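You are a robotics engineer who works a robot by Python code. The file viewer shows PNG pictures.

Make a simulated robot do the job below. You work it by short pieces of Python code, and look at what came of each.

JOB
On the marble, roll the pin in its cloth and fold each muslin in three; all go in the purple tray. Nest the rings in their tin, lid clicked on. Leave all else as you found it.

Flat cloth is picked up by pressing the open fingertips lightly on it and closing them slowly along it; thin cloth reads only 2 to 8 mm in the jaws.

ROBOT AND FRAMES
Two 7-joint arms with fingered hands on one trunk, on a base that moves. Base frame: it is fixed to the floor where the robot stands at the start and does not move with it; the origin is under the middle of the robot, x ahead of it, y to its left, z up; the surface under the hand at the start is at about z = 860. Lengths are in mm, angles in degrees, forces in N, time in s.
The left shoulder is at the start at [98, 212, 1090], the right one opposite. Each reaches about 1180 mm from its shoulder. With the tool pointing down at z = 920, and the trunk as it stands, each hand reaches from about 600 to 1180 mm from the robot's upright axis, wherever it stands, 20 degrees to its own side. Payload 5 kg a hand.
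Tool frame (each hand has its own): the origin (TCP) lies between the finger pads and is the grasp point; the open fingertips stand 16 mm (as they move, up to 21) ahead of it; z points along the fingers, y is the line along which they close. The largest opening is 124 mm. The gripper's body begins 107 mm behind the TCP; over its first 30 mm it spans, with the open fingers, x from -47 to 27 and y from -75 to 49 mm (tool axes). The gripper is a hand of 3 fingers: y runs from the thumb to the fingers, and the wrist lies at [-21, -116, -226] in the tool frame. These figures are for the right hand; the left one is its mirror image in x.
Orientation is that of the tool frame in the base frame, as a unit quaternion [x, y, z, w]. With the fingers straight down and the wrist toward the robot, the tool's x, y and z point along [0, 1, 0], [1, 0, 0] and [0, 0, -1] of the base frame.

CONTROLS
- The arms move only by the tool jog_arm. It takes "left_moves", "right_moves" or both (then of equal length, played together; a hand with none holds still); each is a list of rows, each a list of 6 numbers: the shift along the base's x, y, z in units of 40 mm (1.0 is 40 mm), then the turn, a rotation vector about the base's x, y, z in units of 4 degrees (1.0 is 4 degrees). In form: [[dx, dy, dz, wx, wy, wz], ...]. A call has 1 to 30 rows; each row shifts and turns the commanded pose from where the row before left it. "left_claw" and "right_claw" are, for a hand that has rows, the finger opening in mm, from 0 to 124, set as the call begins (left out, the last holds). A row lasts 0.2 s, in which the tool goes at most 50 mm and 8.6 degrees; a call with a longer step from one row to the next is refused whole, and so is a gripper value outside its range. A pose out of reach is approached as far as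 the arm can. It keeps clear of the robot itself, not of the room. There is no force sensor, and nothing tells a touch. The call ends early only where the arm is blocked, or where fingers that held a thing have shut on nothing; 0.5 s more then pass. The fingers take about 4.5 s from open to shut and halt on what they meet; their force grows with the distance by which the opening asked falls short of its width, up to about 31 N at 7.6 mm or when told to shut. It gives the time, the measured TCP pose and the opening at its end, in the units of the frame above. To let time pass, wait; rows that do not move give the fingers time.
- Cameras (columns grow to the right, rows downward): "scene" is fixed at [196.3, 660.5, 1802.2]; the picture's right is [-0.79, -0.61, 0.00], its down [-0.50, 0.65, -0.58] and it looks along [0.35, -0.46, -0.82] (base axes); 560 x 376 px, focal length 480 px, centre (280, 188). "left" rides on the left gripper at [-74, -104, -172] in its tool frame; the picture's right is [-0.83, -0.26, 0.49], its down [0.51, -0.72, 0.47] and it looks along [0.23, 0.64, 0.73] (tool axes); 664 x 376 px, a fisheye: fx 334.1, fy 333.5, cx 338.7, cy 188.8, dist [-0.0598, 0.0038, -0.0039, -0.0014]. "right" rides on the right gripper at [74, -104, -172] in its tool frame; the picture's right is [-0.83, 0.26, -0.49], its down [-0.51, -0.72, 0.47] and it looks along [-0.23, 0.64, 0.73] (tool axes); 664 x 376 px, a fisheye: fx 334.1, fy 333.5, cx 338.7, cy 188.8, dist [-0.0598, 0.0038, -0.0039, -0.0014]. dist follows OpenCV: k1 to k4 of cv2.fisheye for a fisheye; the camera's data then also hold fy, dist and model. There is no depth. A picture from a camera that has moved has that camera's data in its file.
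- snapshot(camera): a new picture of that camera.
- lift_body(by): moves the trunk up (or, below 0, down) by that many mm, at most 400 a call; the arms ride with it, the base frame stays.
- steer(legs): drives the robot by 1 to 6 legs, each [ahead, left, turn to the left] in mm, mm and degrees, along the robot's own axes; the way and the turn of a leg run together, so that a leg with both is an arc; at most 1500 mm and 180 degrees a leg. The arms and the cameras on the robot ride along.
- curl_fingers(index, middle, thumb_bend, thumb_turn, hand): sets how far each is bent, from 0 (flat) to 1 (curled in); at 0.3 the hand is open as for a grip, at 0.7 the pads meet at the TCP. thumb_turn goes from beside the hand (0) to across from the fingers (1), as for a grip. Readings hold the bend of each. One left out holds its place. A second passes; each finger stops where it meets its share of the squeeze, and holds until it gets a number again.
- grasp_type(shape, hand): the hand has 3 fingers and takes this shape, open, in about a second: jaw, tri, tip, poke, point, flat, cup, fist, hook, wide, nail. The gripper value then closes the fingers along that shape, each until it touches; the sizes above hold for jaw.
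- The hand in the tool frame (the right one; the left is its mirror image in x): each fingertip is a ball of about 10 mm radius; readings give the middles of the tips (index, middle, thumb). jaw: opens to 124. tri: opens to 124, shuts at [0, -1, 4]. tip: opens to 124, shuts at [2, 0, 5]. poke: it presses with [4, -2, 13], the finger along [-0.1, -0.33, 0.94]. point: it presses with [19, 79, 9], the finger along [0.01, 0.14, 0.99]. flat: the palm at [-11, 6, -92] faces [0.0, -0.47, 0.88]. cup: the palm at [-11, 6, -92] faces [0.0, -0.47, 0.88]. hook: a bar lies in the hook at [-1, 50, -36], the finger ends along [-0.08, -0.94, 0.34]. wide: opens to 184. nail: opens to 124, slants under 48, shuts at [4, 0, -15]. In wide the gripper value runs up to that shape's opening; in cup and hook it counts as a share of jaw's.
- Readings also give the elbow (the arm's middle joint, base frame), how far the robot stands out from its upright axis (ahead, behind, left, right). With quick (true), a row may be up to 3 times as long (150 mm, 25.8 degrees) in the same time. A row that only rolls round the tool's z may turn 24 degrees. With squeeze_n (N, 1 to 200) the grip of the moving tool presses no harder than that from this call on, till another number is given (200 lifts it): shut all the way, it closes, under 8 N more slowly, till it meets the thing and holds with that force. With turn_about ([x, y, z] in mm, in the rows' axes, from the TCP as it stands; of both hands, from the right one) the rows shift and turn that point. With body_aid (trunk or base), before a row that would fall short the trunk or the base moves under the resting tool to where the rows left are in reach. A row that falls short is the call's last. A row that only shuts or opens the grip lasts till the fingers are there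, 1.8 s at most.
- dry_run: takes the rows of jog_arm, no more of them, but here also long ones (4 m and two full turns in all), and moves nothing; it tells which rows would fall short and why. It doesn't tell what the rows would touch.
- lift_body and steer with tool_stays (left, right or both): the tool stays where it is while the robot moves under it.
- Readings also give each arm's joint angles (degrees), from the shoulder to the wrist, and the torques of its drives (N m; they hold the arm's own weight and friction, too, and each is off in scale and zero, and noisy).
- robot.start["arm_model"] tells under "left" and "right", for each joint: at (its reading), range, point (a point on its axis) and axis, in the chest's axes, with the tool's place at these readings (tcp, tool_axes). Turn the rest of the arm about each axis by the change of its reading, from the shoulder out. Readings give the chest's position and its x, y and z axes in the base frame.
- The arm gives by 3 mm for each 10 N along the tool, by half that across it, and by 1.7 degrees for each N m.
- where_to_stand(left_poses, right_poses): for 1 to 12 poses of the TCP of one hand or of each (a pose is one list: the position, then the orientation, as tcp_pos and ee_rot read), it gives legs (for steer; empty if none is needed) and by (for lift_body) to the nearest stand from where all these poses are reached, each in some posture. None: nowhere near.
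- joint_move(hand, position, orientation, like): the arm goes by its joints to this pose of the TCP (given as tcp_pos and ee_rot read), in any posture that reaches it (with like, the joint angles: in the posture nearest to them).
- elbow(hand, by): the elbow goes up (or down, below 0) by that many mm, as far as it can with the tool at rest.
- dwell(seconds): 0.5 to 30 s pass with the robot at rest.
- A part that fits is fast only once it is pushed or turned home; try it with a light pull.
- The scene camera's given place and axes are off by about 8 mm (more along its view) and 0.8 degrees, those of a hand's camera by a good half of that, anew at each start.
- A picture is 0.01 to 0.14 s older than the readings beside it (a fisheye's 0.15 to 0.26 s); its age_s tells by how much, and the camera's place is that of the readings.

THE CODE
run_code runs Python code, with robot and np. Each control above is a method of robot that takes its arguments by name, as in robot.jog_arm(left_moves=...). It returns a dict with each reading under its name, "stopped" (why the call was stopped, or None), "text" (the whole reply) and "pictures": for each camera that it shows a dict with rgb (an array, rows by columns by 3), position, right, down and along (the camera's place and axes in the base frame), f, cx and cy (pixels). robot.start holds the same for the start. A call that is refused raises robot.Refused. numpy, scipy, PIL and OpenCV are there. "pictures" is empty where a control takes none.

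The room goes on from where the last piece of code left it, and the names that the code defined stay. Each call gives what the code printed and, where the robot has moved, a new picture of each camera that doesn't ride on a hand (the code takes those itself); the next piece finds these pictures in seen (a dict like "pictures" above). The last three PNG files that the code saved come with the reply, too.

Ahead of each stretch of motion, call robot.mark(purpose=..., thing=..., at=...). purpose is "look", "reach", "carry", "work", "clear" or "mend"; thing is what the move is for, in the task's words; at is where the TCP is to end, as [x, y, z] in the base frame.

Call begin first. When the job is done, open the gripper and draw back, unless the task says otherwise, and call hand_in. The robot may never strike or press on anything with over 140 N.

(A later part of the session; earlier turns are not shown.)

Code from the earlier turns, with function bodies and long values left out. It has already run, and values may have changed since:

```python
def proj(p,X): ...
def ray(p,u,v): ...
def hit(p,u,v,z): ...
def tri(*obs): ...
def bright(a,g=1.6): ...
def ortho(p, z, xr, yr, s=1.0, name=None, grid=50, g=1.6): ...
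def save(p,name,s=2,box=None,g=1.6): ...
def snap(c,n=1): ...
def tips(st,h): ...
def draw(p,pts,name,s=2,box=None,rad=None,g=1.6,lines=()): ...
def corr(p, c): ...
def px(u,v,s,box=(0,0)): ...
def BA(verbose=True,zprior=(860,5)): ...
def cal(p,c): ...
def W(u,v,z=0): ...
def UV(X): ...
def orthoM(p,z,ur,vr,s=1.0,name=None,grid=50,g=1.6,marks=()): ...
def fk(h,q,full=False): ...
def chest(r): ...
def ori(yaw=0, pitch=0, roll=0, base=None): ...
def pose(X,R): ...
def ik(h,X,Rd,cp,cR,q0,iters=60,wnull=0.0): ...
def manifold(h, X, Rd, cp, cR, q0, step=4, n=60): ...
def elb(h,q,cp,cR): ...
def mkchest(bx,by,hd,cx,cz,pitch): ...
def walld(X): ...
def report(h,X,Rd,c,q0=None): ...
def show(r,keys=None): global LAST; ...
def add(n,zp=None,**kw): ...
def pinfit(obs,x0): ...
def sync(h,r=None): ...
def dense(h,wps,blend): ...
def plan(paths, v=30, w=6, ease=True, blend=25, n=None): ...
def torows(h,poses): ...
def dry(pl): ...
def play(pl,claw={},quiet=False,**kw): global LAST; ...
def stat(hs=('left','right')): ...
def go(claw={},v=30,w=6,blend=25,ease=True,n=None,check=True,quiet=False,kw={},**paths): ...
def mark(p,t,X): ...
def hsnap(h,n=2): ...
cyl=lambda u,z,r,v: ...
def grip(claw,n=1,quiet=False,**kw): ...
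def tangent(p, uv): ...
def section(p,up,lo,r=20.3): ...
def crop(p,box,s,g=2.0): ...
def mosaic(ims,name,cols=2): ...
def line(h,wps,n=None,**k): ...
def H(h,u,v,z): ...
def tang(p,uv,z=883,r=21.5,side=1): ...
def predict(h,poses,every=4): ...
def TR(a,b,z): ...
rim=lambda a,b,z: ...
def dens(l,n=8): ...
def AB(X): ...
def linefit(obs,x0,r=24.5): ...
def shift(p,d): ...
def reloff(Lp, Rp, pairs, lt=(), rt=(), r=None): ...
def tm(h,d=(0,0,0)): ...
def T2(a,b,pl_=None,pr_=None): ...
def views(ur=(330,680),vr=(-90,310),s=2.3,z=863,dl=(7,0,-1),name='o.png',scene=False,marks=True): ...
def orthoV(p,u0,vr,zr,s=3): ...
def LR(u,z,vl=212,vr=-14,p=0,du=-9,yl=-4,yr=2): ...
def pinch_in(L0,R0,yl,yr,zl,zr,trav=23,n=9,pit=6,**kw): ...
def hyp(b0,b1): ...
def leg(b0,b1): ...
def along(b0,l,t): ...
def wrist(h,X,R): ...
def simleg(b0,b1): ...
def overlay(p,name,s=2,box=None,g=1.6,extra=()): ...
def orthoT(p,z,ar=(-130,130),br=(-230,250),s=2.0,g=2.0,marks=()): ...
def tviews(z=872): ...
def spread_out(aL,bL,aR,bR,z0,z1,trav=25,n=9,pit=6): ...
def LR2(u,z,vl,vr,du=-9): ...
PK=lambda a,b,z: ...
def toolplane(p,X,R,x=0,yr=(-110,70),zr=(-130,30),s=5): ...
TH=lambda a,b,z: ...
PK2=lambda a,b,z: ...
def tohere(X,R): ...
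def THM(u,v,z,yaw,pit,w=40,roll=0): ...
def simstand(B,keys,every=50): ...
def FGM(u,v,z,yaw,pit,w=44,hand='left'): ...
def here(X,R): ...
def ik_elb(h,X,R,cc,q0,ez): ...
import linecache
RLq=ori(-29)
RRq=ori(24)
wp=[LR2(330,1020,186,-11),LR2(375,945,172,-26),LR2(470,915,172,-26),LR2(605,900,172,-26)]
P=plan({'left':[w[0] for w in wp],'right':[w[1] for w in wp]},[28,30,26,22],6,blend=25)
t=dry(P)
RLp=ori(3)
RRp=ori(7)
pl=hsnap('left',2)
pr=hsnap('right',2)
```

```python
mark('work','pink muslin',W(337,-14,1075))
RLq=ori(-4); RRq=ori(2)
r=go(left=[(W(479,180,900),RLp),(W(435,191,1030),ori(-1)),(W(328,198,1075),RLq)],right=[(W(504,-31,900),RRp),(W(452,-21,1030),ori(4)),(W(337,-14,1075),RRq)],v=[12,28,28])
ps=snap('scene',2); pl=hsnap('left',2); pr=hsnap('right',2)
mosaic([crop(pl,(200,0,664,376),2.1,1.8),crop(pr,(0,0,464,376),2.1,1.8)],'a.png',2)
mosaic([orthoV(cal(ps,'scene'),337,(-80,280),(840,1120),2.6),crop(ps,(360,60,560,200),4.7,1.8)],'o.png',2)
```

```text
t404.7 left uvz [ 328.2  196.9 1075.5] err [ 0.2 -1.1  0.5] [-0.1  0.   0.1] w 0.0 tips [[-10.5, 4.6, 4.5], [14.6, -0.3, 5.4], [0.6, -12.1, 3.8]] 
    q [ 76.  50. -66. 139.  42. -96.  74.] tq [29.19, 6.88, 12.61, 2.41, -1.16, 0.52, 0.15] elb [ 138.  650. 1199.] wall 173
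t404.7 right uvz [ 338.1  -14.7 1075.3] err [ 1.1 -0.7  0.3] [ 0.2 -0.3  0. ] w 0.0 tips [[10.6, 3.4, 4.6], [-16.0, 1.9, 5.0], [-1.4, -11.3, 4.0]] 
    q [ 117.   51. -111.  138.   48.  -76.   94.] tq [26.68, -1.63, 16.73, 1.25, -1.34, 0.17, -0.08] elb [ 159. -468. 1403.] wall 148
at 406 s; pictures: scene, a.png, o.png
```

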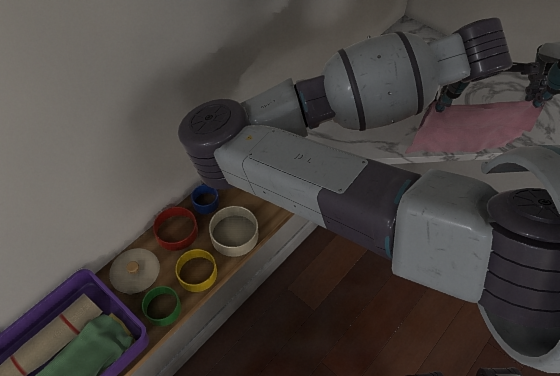

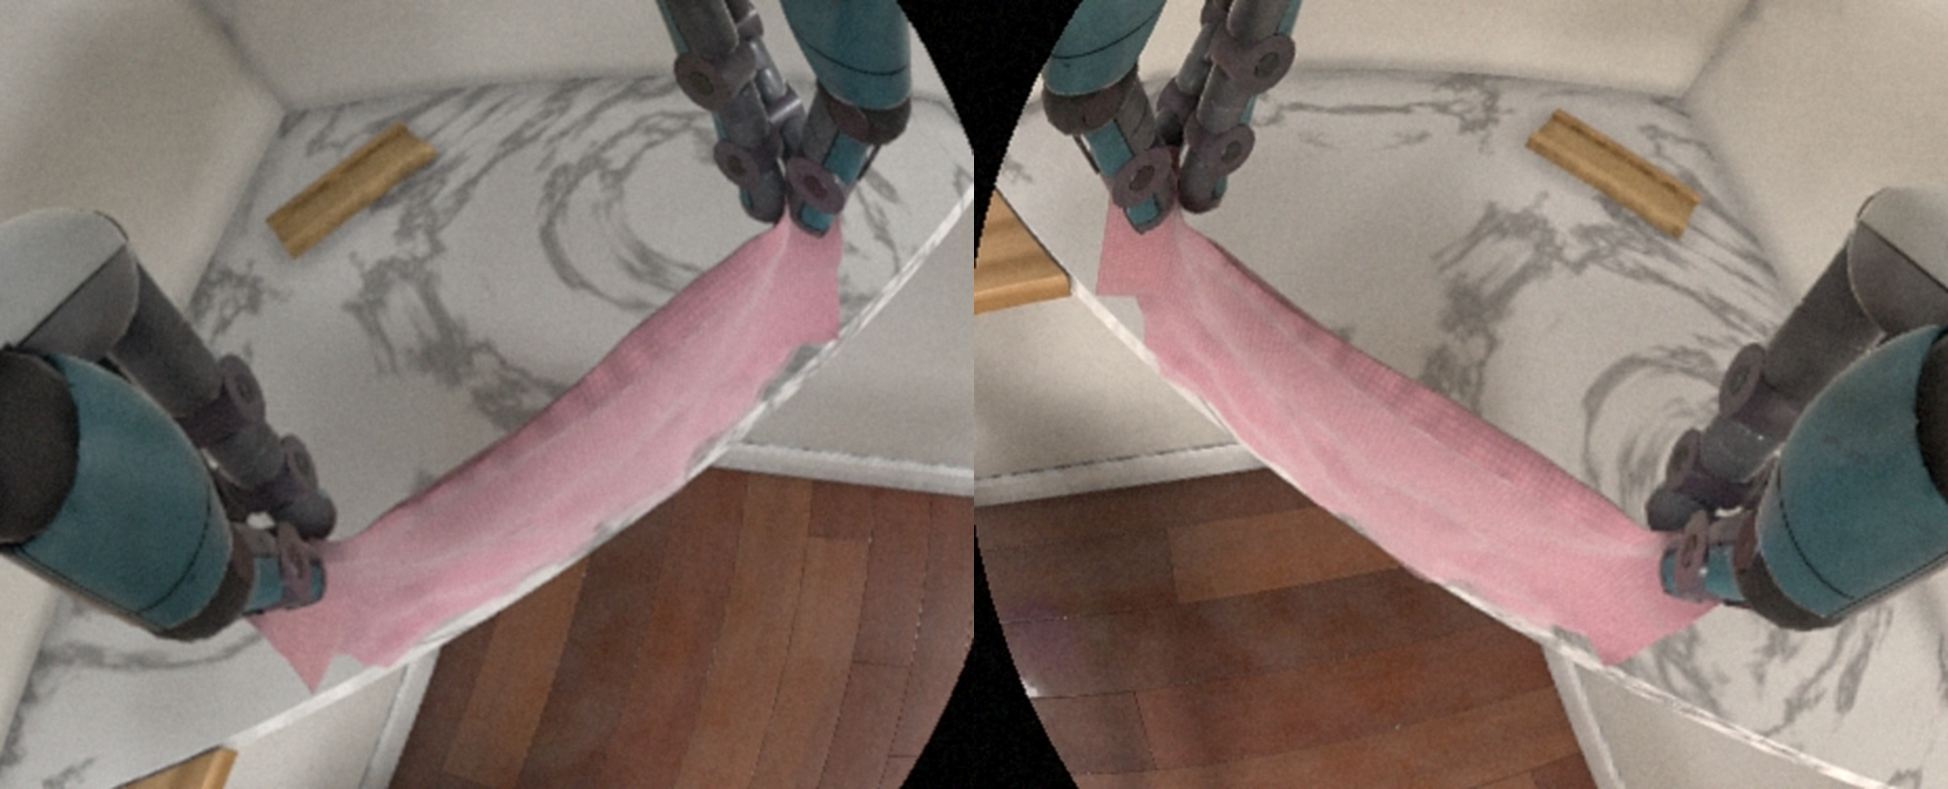

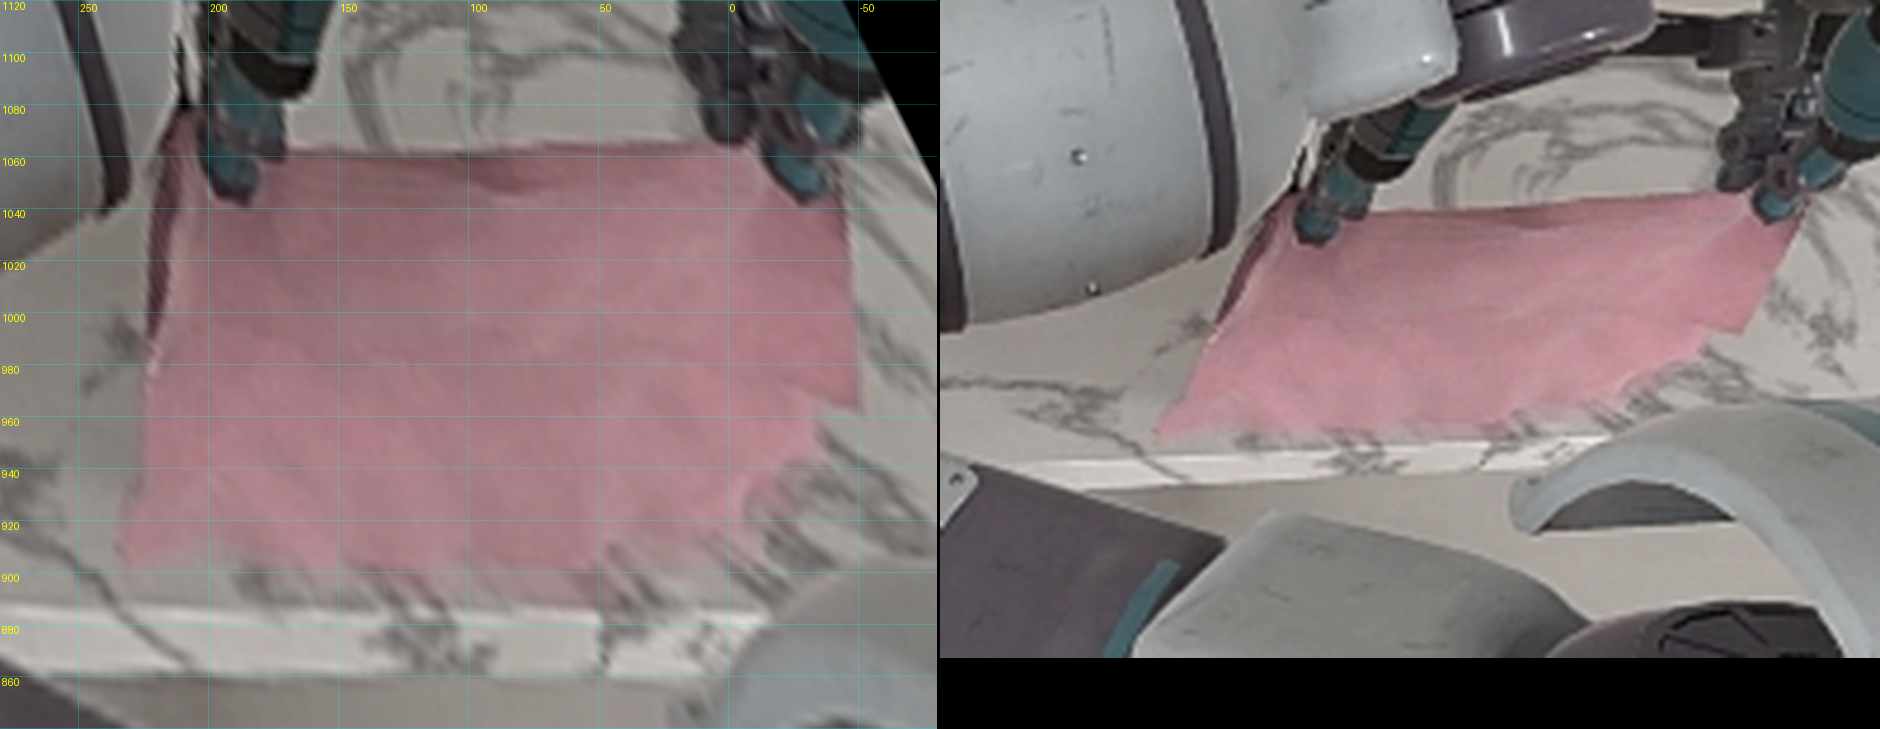

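```python
ps=snap('scene',1); pl=hsnap('left',1); pr=hsnap('right',1)
mosaic([crop(pl,(200,0,664,376),2.1,1.8),crop(pr,(0,0,464,376),2.1,1.8)],'a.png',2)
ps2=snap('scene',1)
mosaic([orthoV(cal(ps,'scene'),337,(-80,280),(840,1120),2.6),orthoV(cal(ps2,'scene'),337,(-80,280),(840,1120),2.6)],'o.png',2)
```

```text
at 410 s; pictures: a.png, o.png
```

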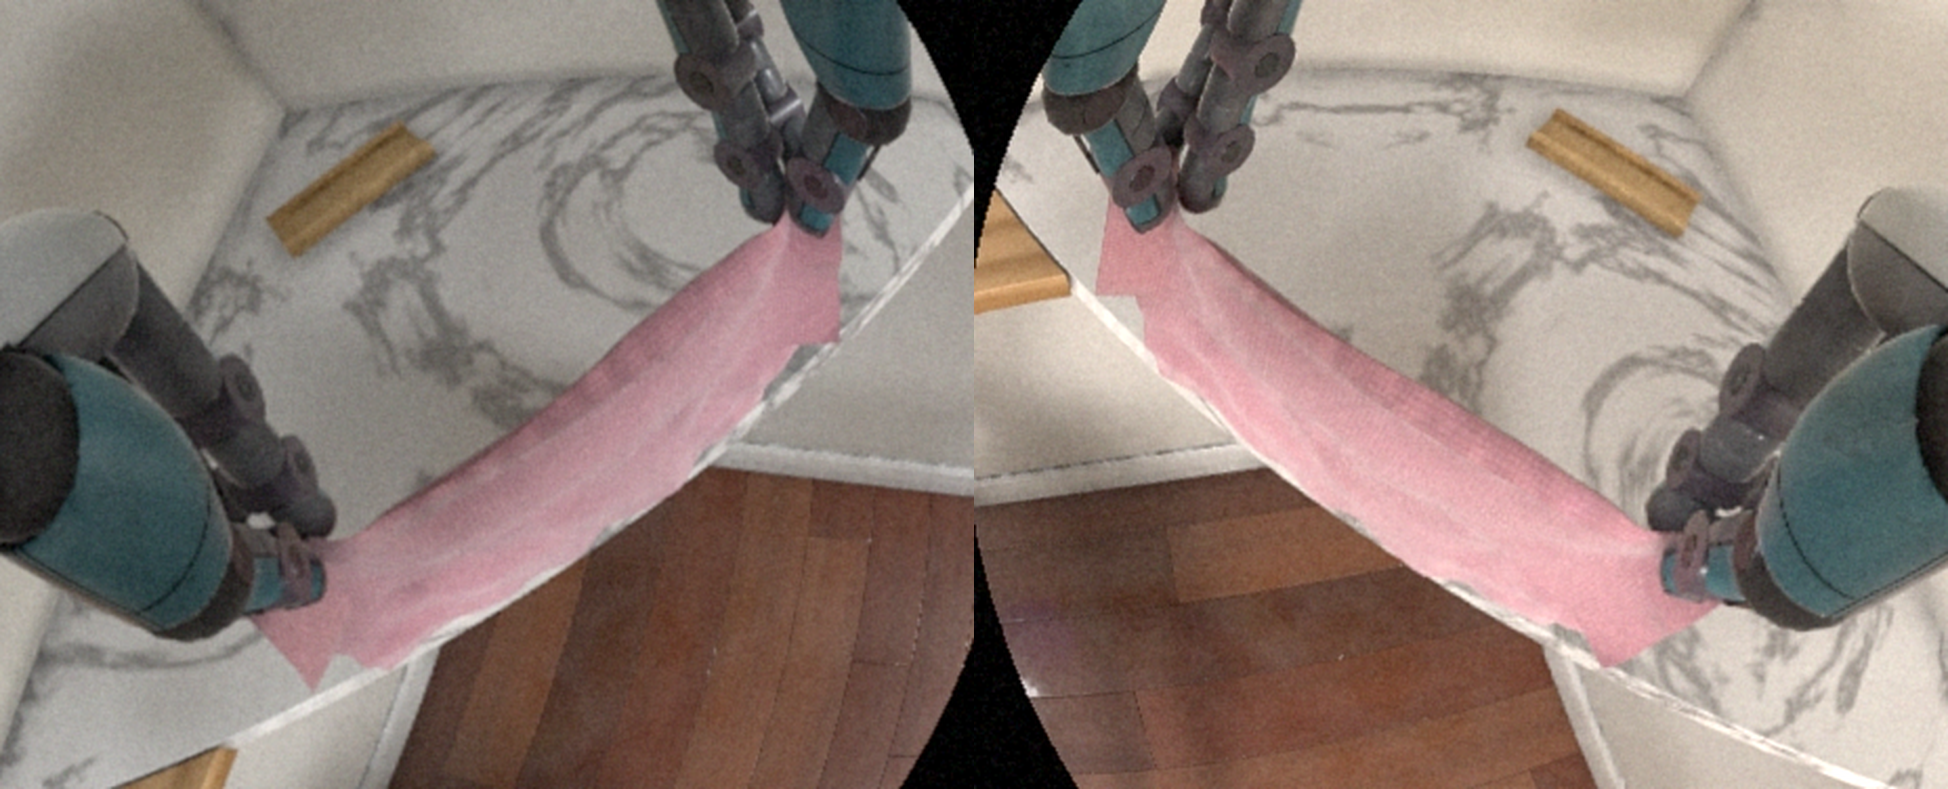

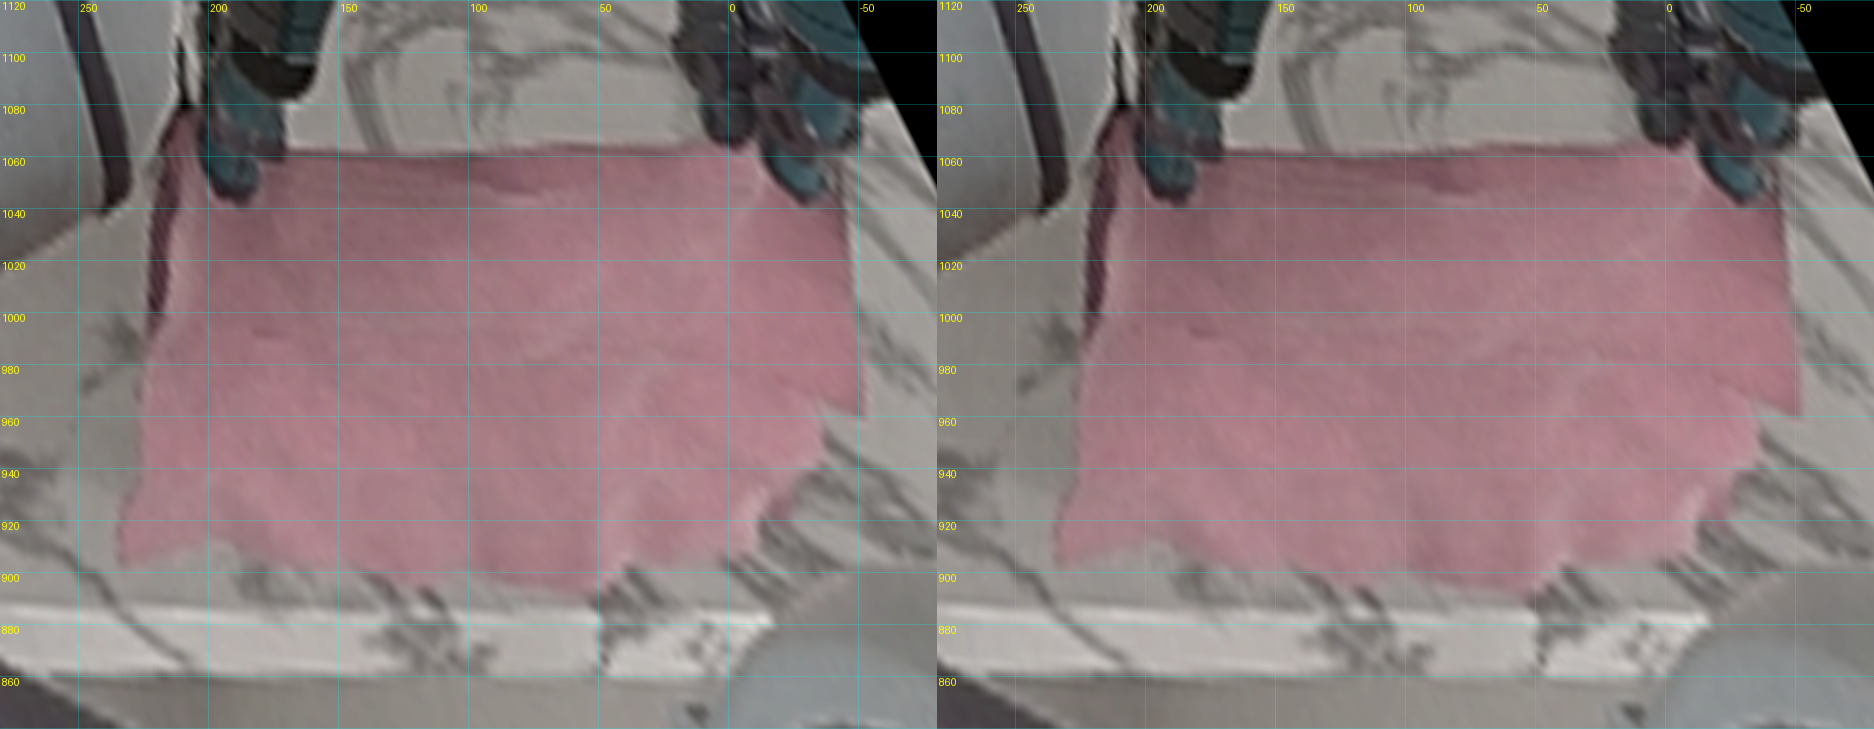

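```python
mark('work','pink muslin',W(518,-14,952))
wp=[LR(335,985,199,-14),LR(375,955,199,-14),LR(518,952,199,-14)]
r=go(left=[w[0] for w in wp],right=[w[1] for w in wp],v=[28,24,20],blend=20)
ps=snap('scene',2); pl=hsnap('left',2); pr=hsnap('right',2)
mosaic([crop(pl,(200,0,664,376),2.1,1.8),crop(pr,(0,0,464,376),2.1,1.8)],'a.png',2)
views(ur=(330,600),dl=(9,2,-1),scene=True)
```

```text
t413.5 left uvz [509.2 197.9 952.3] err [ 0.2 -1.1  0.3] [0.  0.  0.1] w 0.0 tips [[-10.5, 4.6, 4.5], [14.6, -0.3, 5.4], [0.6, -12.1, 3.8]] 
    q [ 74.  43. -72. 110.  35. -75.  62.] tq [36.32, 7.61, 15.12, 5.52, -1.2, 0.94, 0.4] elb [ 166.  606. 1161.] wall 185
t413.5 right uvz [518.5 -15.5 952.4] err [ 0.5 -1.5  0.4] [ 0.1 -0.   0.1] w 0.0 tips [[10.6, 3.4, 4.6], [-16.0, 1.9, 5.0], [-1.4, -11.3, 4.0]] 
    q [ 107.   41. -115.  109.   44.  -58.   85.] tq [34.58, 0.99, 18.92, 1.27, -1.21, 0.21, -0.02] elb [ 220. -407. 1348.] wall 148
at 414 s; pictures: scene, a.png, o.png
```

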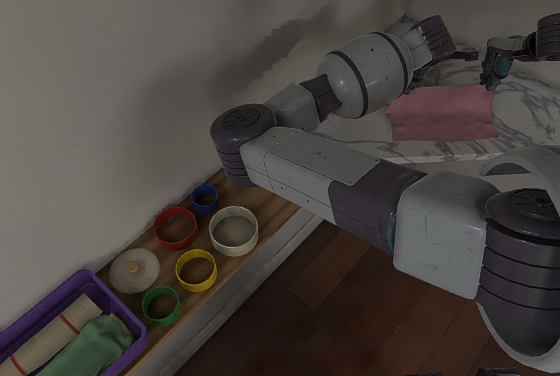

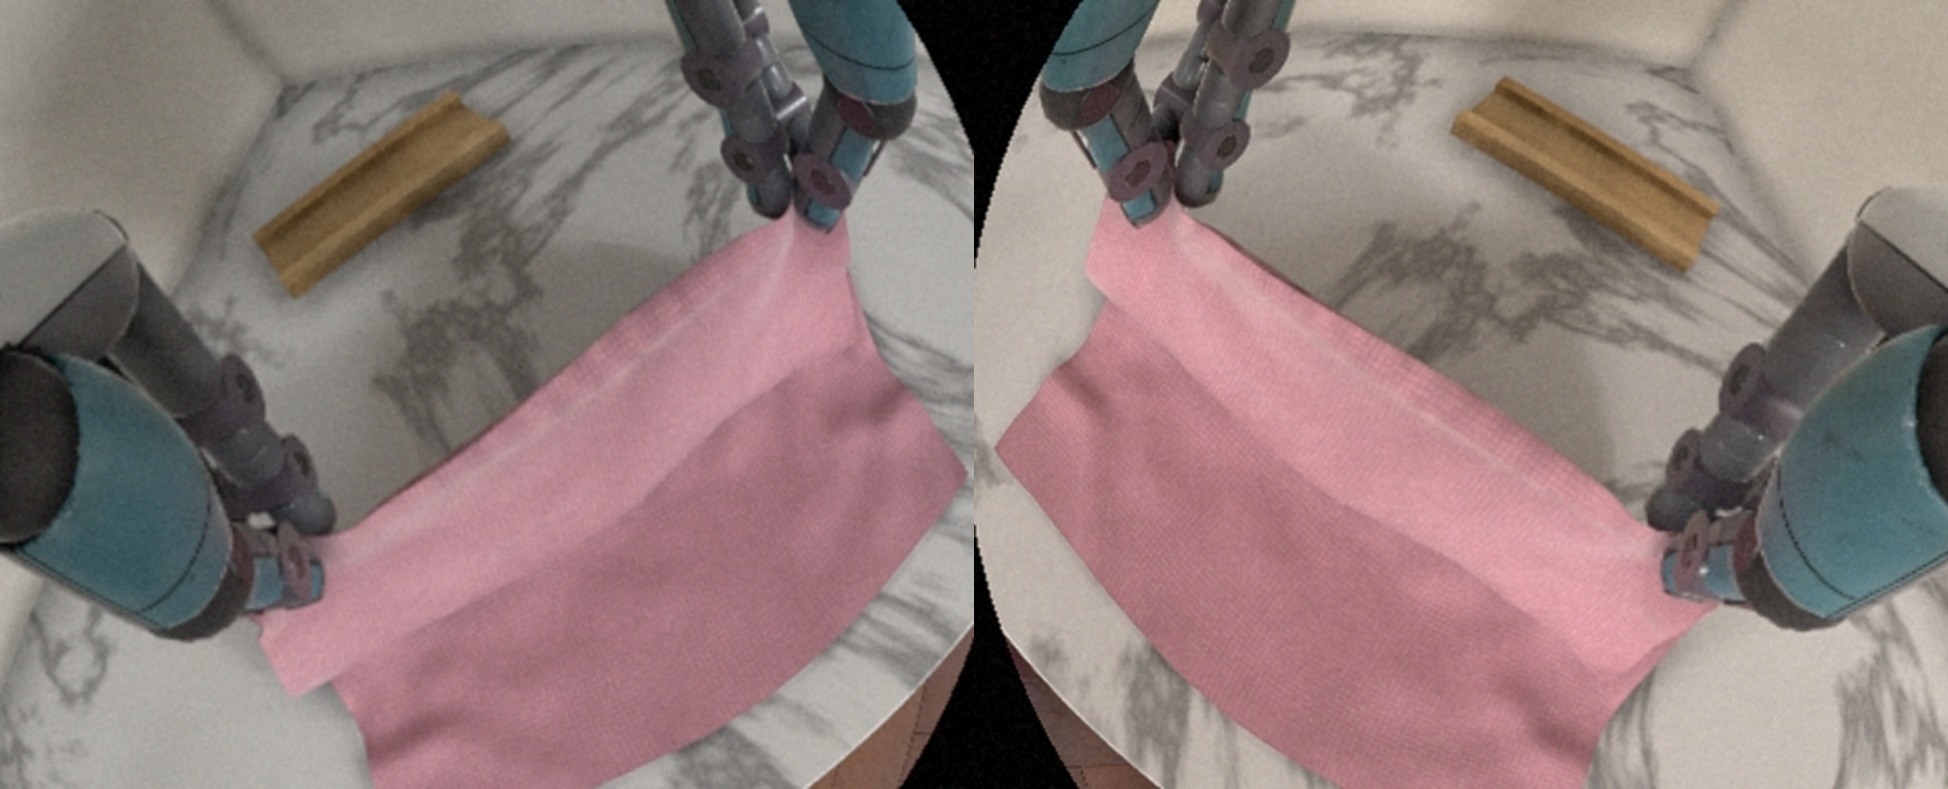

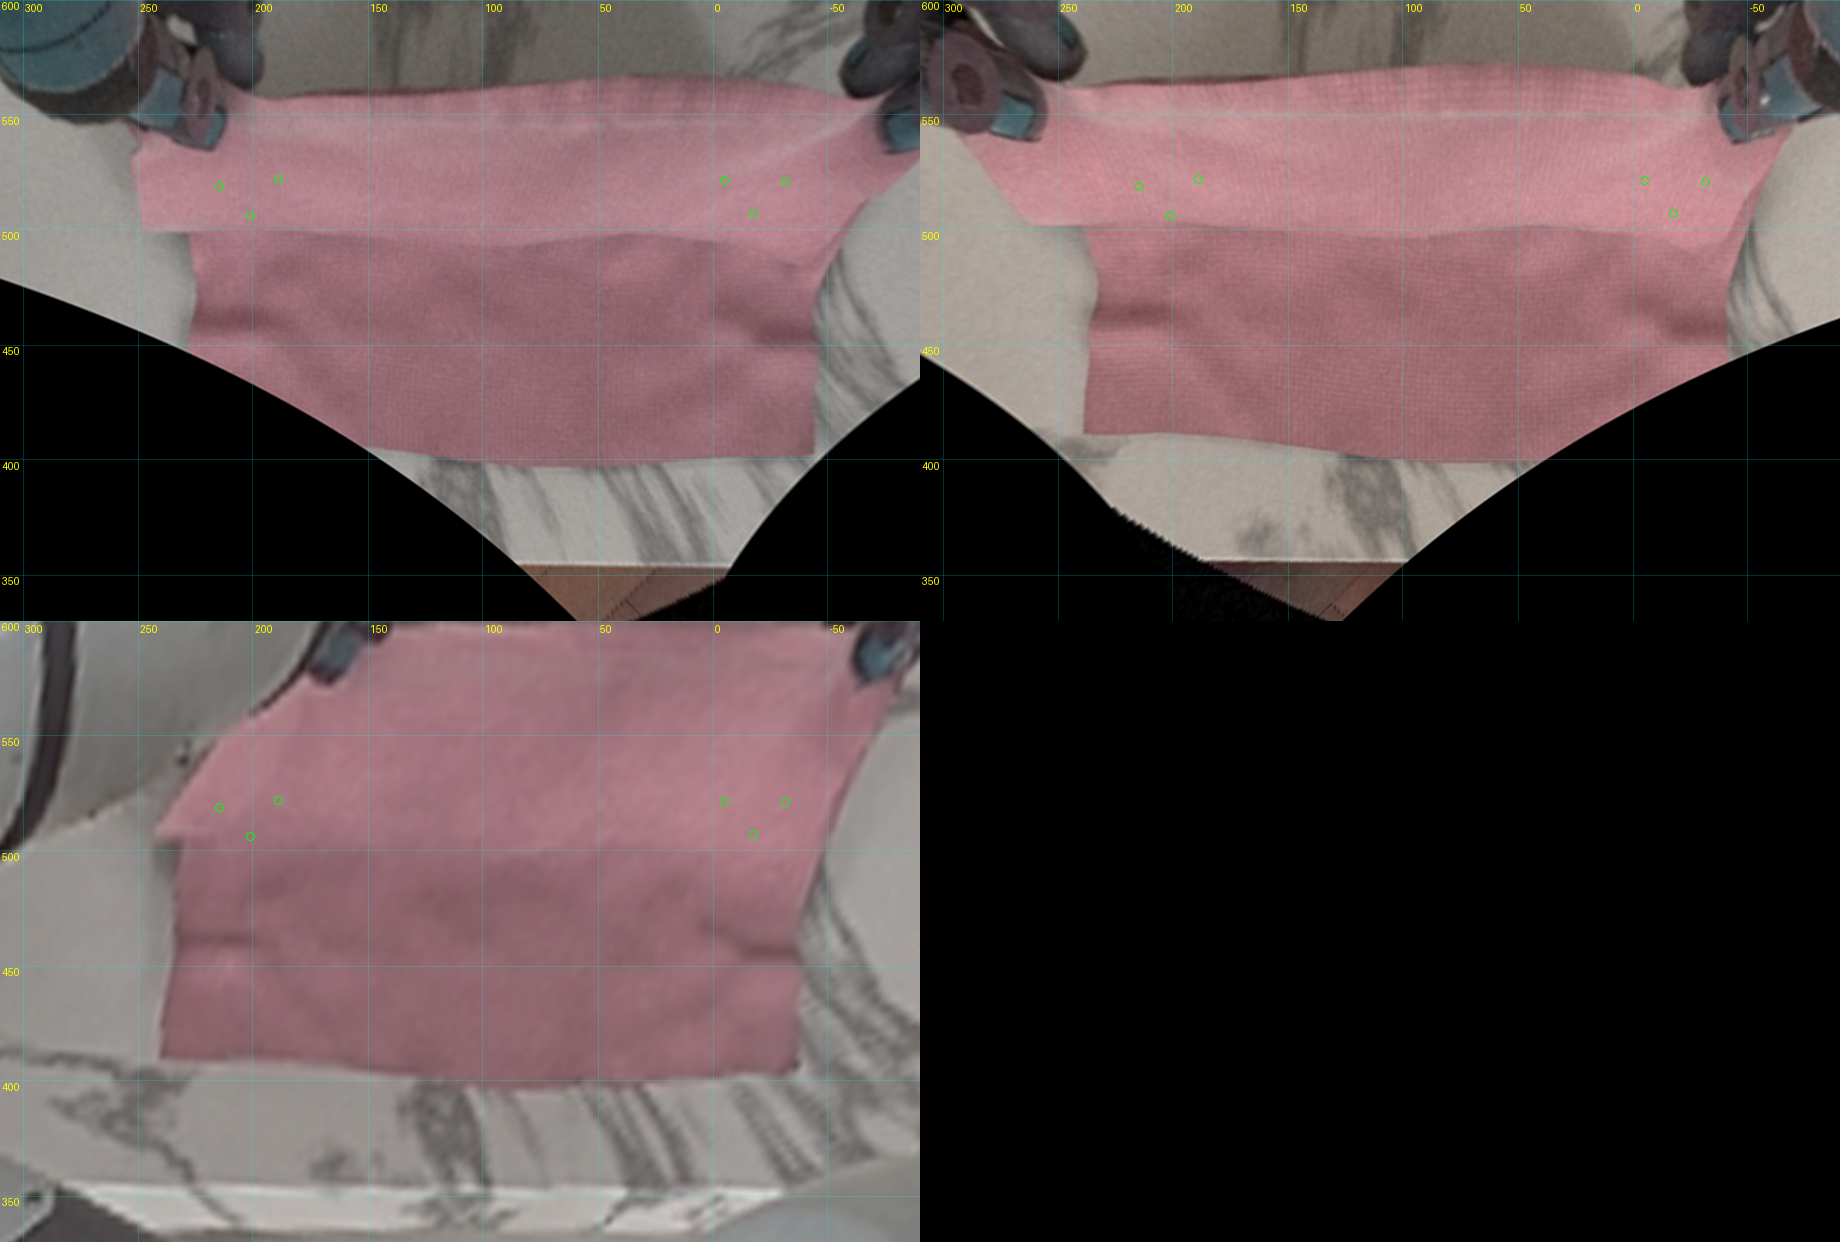

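```python
mark('work','pink muslin',W(413,-12,888))
Lp=[(W(480,199,951),ori(-3,5)),(W(444,200,930),ori(-3,12)),(W(417,201,900),ori(-2,18)),(W(408,201,888),ori(-1,20))]
Rp=[(W(487,-13,950),ori(2,5)),(W(450,-12,929),ori(1,12)),(W(422,-12,899),ori(0,18)),(W(413,-12,888),ori(-1,20))]
r=go(left=Lp,right=Rp,v=[16,16,14,10],blend=15)
ps=snap('scene',2); pl=hsnap('left',2); pr=hsnap('right',2)
mosaic([crop(pl,(200,0,664,376),2.1,1.8),crop(pr,(0,0,464,376),2.1,1.8)],'a.png',2)
views(ur=(330,600),dl=(9,2,-1),z=866,scene=True)
```

```text
t417.3 left uvz [408.2 199.4 888.2] err [ 0.2 -1.6  0.2] [-0.1  0.  -0.1] w 0.0 tips [[-10.5, 4.6, 4.5], [14.6, -0.3, 5.4], [0.6, -12.1, 3.8]] 
    q [ 57.  48. -77. 126.  -5. -75.  82.] tq [26.72, 10.05, 11.78, 8.6, -1.32, 0.43, 0.32] elb [  78.  641. 1098.] wall 222
t417.3 right uvz [414.  -12.7 888. ] err [ 1.  -0.7  0. ] [ 0.   0.1 -0. ] w 0.0 tips [[10.6, 3.4, 4.6], [-16.0, 1.9, 5.0], [-1.4, -11.3, 4.0]] 
    q [  93.   44. -118.  125.    1.  -78.  110.] tq [27.41, 3.14, 15.94, 6.41, -1.59, -0.45, -0.02] elb [ 190. -429. 1253.] wall 154
at 418 s; pictures: scene, a.png, o.png
```

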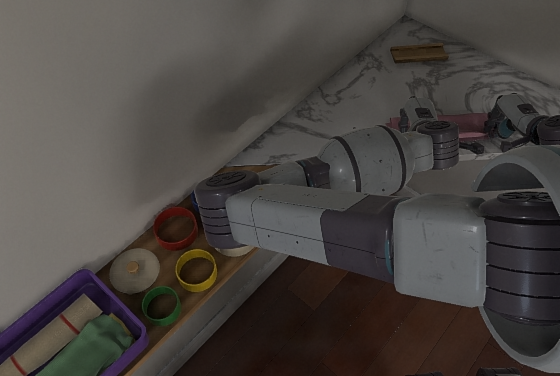

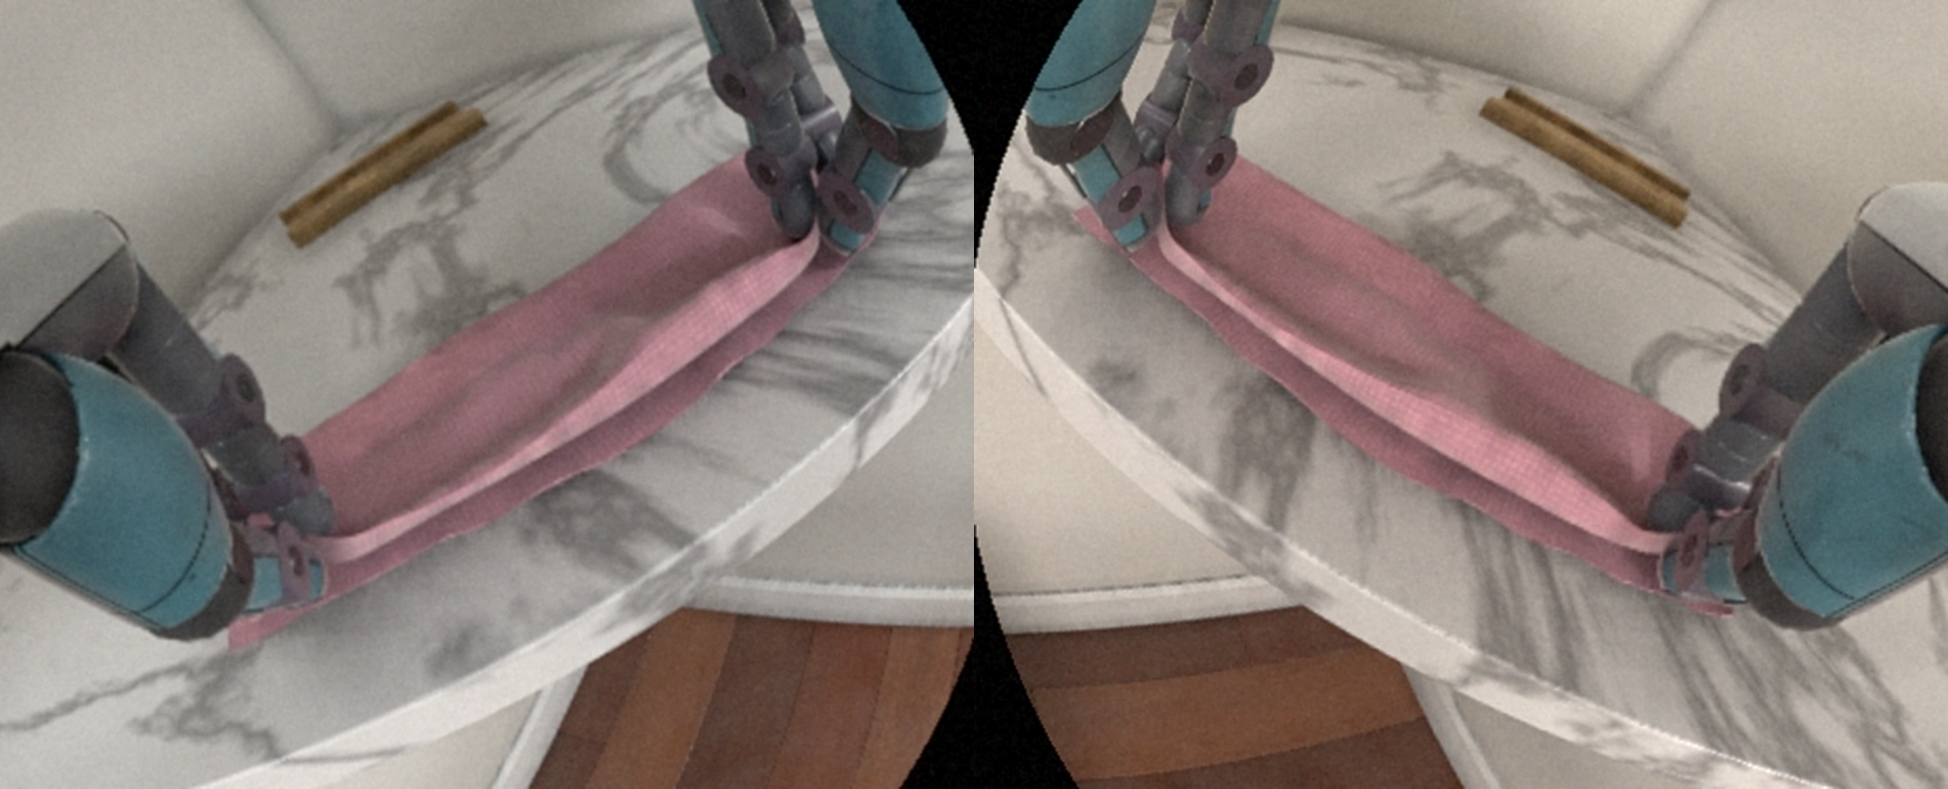

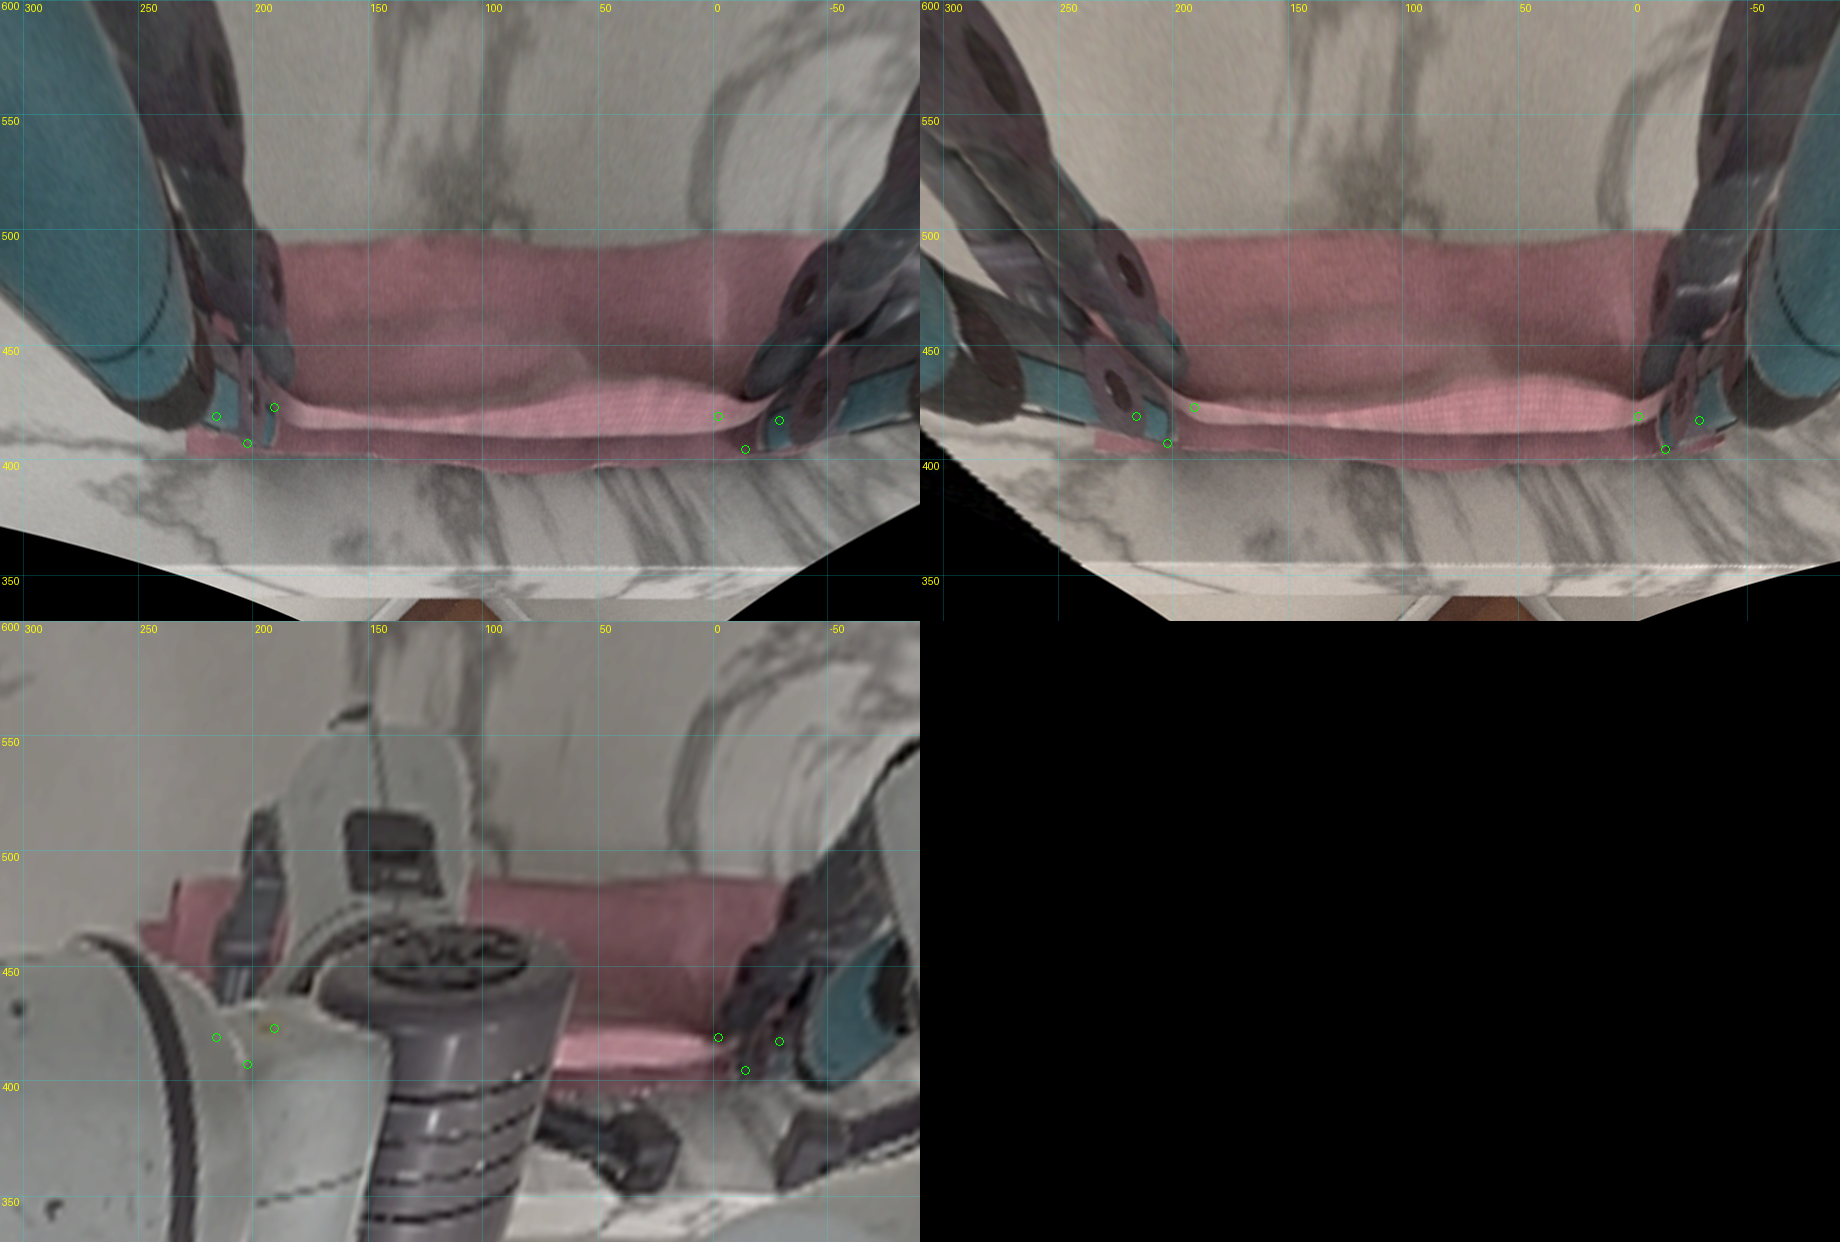

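```python
mark('reach','pink muslin',W(439,6,877))
Lp=[(W(397,201,892),ori(-1,20)),(W(397,201,918),ori(-5,16)),(W(420,196,925),ori(-48,7)),(W(430,188,903),ori(-90))]
Rp=[(W(402,-12,892),ori(-1,20)),(W(402,-12,918),ori(5,16)),(W(428,-2,925),ori(48,7)),(W(439,6,903),ori(90))]
P=plan({'left':Lp,'right':Rp},[2.5,14,20,20],8,blend=10)
t=dry(P); print(t[:100]); predict('right',P['right'],3); predict('left',P['left'],5)
assert t.startswith('every row')
play(P,{'left':42,'right':42})
ps=snap('scene',2); pl=hsnap('left',2); pr=hsnap('right',2)
mosaic([crop(pl,(200,0,664,376),2.1,1.8),crop(pr,(0,0,464,376),2.1,1.8)],'a.png',2)
views(ur=(330,560),dl=(9,2,-1),z=868,scene=True)
```

```text
every row is in reach
left fingertips at the last pose, as now bent (base frame): [[415.0, -192.0, 8
0 tcp [ 265. -316.  888.] e 0.0 q [  92.   44. -118.  125.    1.  -78.  110.] elb [-193. -427. 1252.] wall 154
3 tcp [ 260. -311.  891.] e 0.0 q [  92.   44. -118.  126.    0.  -79.  110.] elb [-195. -427. 1252.] wall 154
6 tcp [ 258. -308.  914.] e 0.0 q [  97.   47. -118.  128.    6.  -72.  105.] elb [-213. -431. 1281.] wall 149
9 tcp [ 270. -314.  921.] e 0.0 q [ 105.   50. -123.  124.   13.  -46.   88.] elb [-237. -434. 1330.] wall 145
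12 tcp [ 283. -321.  924.] e 0.0 q [ 119.   44. -137.  115.   28.  -18.   69.] elb [-197. -432. 1407.] wall 149
15 tcp [ 290. -323.  913.] e 0.0 q [ 112.   45. -127.  106.  105.  -19.  -26.] elb [-192. -435. 1370.] wall 146
18 tcp [ 296. -324.  903.] e 0.0 q [ 103.   43. -115.   98.  119.  -37.  -56.] elb [-174. -435. 1322.] wall 147
0 tcp [ 421. -170.  888.] e 0.0 q [ 57.  49. -77. 126.  -5. -75.  82.] elb [ 531.  370. 1098.] wall 222
5 tcp [ 414. -163.  901.] e 0.0 q [ 58.  50. -77. 128.  -2. -75.  81.] elb [ 535.  375. 1107.] wall 218
10 tcp [ 422. -176.  923.] e 0.0 q [ 72.  56. -82. 123.  30. -47.  49.] elb [ 572.  388. 1191.] wall 182
15 tcp [ 426. -191.  913.] e 0.0 q [ 90.  52. -98. 108.  88. -36. -21.] elb [ 594.  327. 1259.] wall 157
18 tcp [ 426. -196.  903.] e 0.0 q [ 90.  47. -96.  99. 105. -47. -49.] elb [ 591.  286. 1251.] wall 158
t426.4 left uvz [430.7 186.8 903.2] err [ 0.7 -1.2  0.2] [ 0.2 -0.2 -0.2] w 41.2 tips [[-9.3, 30.9, 5.7], [15.9, 31.0, 4.8], [-0.2, -32.1, 4.1]] 
    q [ 88.  47. -94.  99. 104. -48. -49.] tq [37.21, 4.91, 15.73, 3.6, 0.64, 1.06, 0.36] elb [ 178.  630. 1244.] wall 159
t426.4 right uvz [439.6   4.2 901.6] err [ 0.6 -1.8 -1.4] [ 0.  -0.  -0.1] w 43.8 tips [[8.5, 31.0, 3.6], [-15.3, 31.4, 4.6], [-0.6, -31.7, 2.7]] 
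    q [ 64.  42. -59.  98.  87. -68. -48.] tq [30.73, 9.55, 18.96, 8.82, 0.8, 0.88, -0.07] elb [ 134. -412. 1111.] wall 206
at 426 s; pictures: scene, a.png, o.png
```

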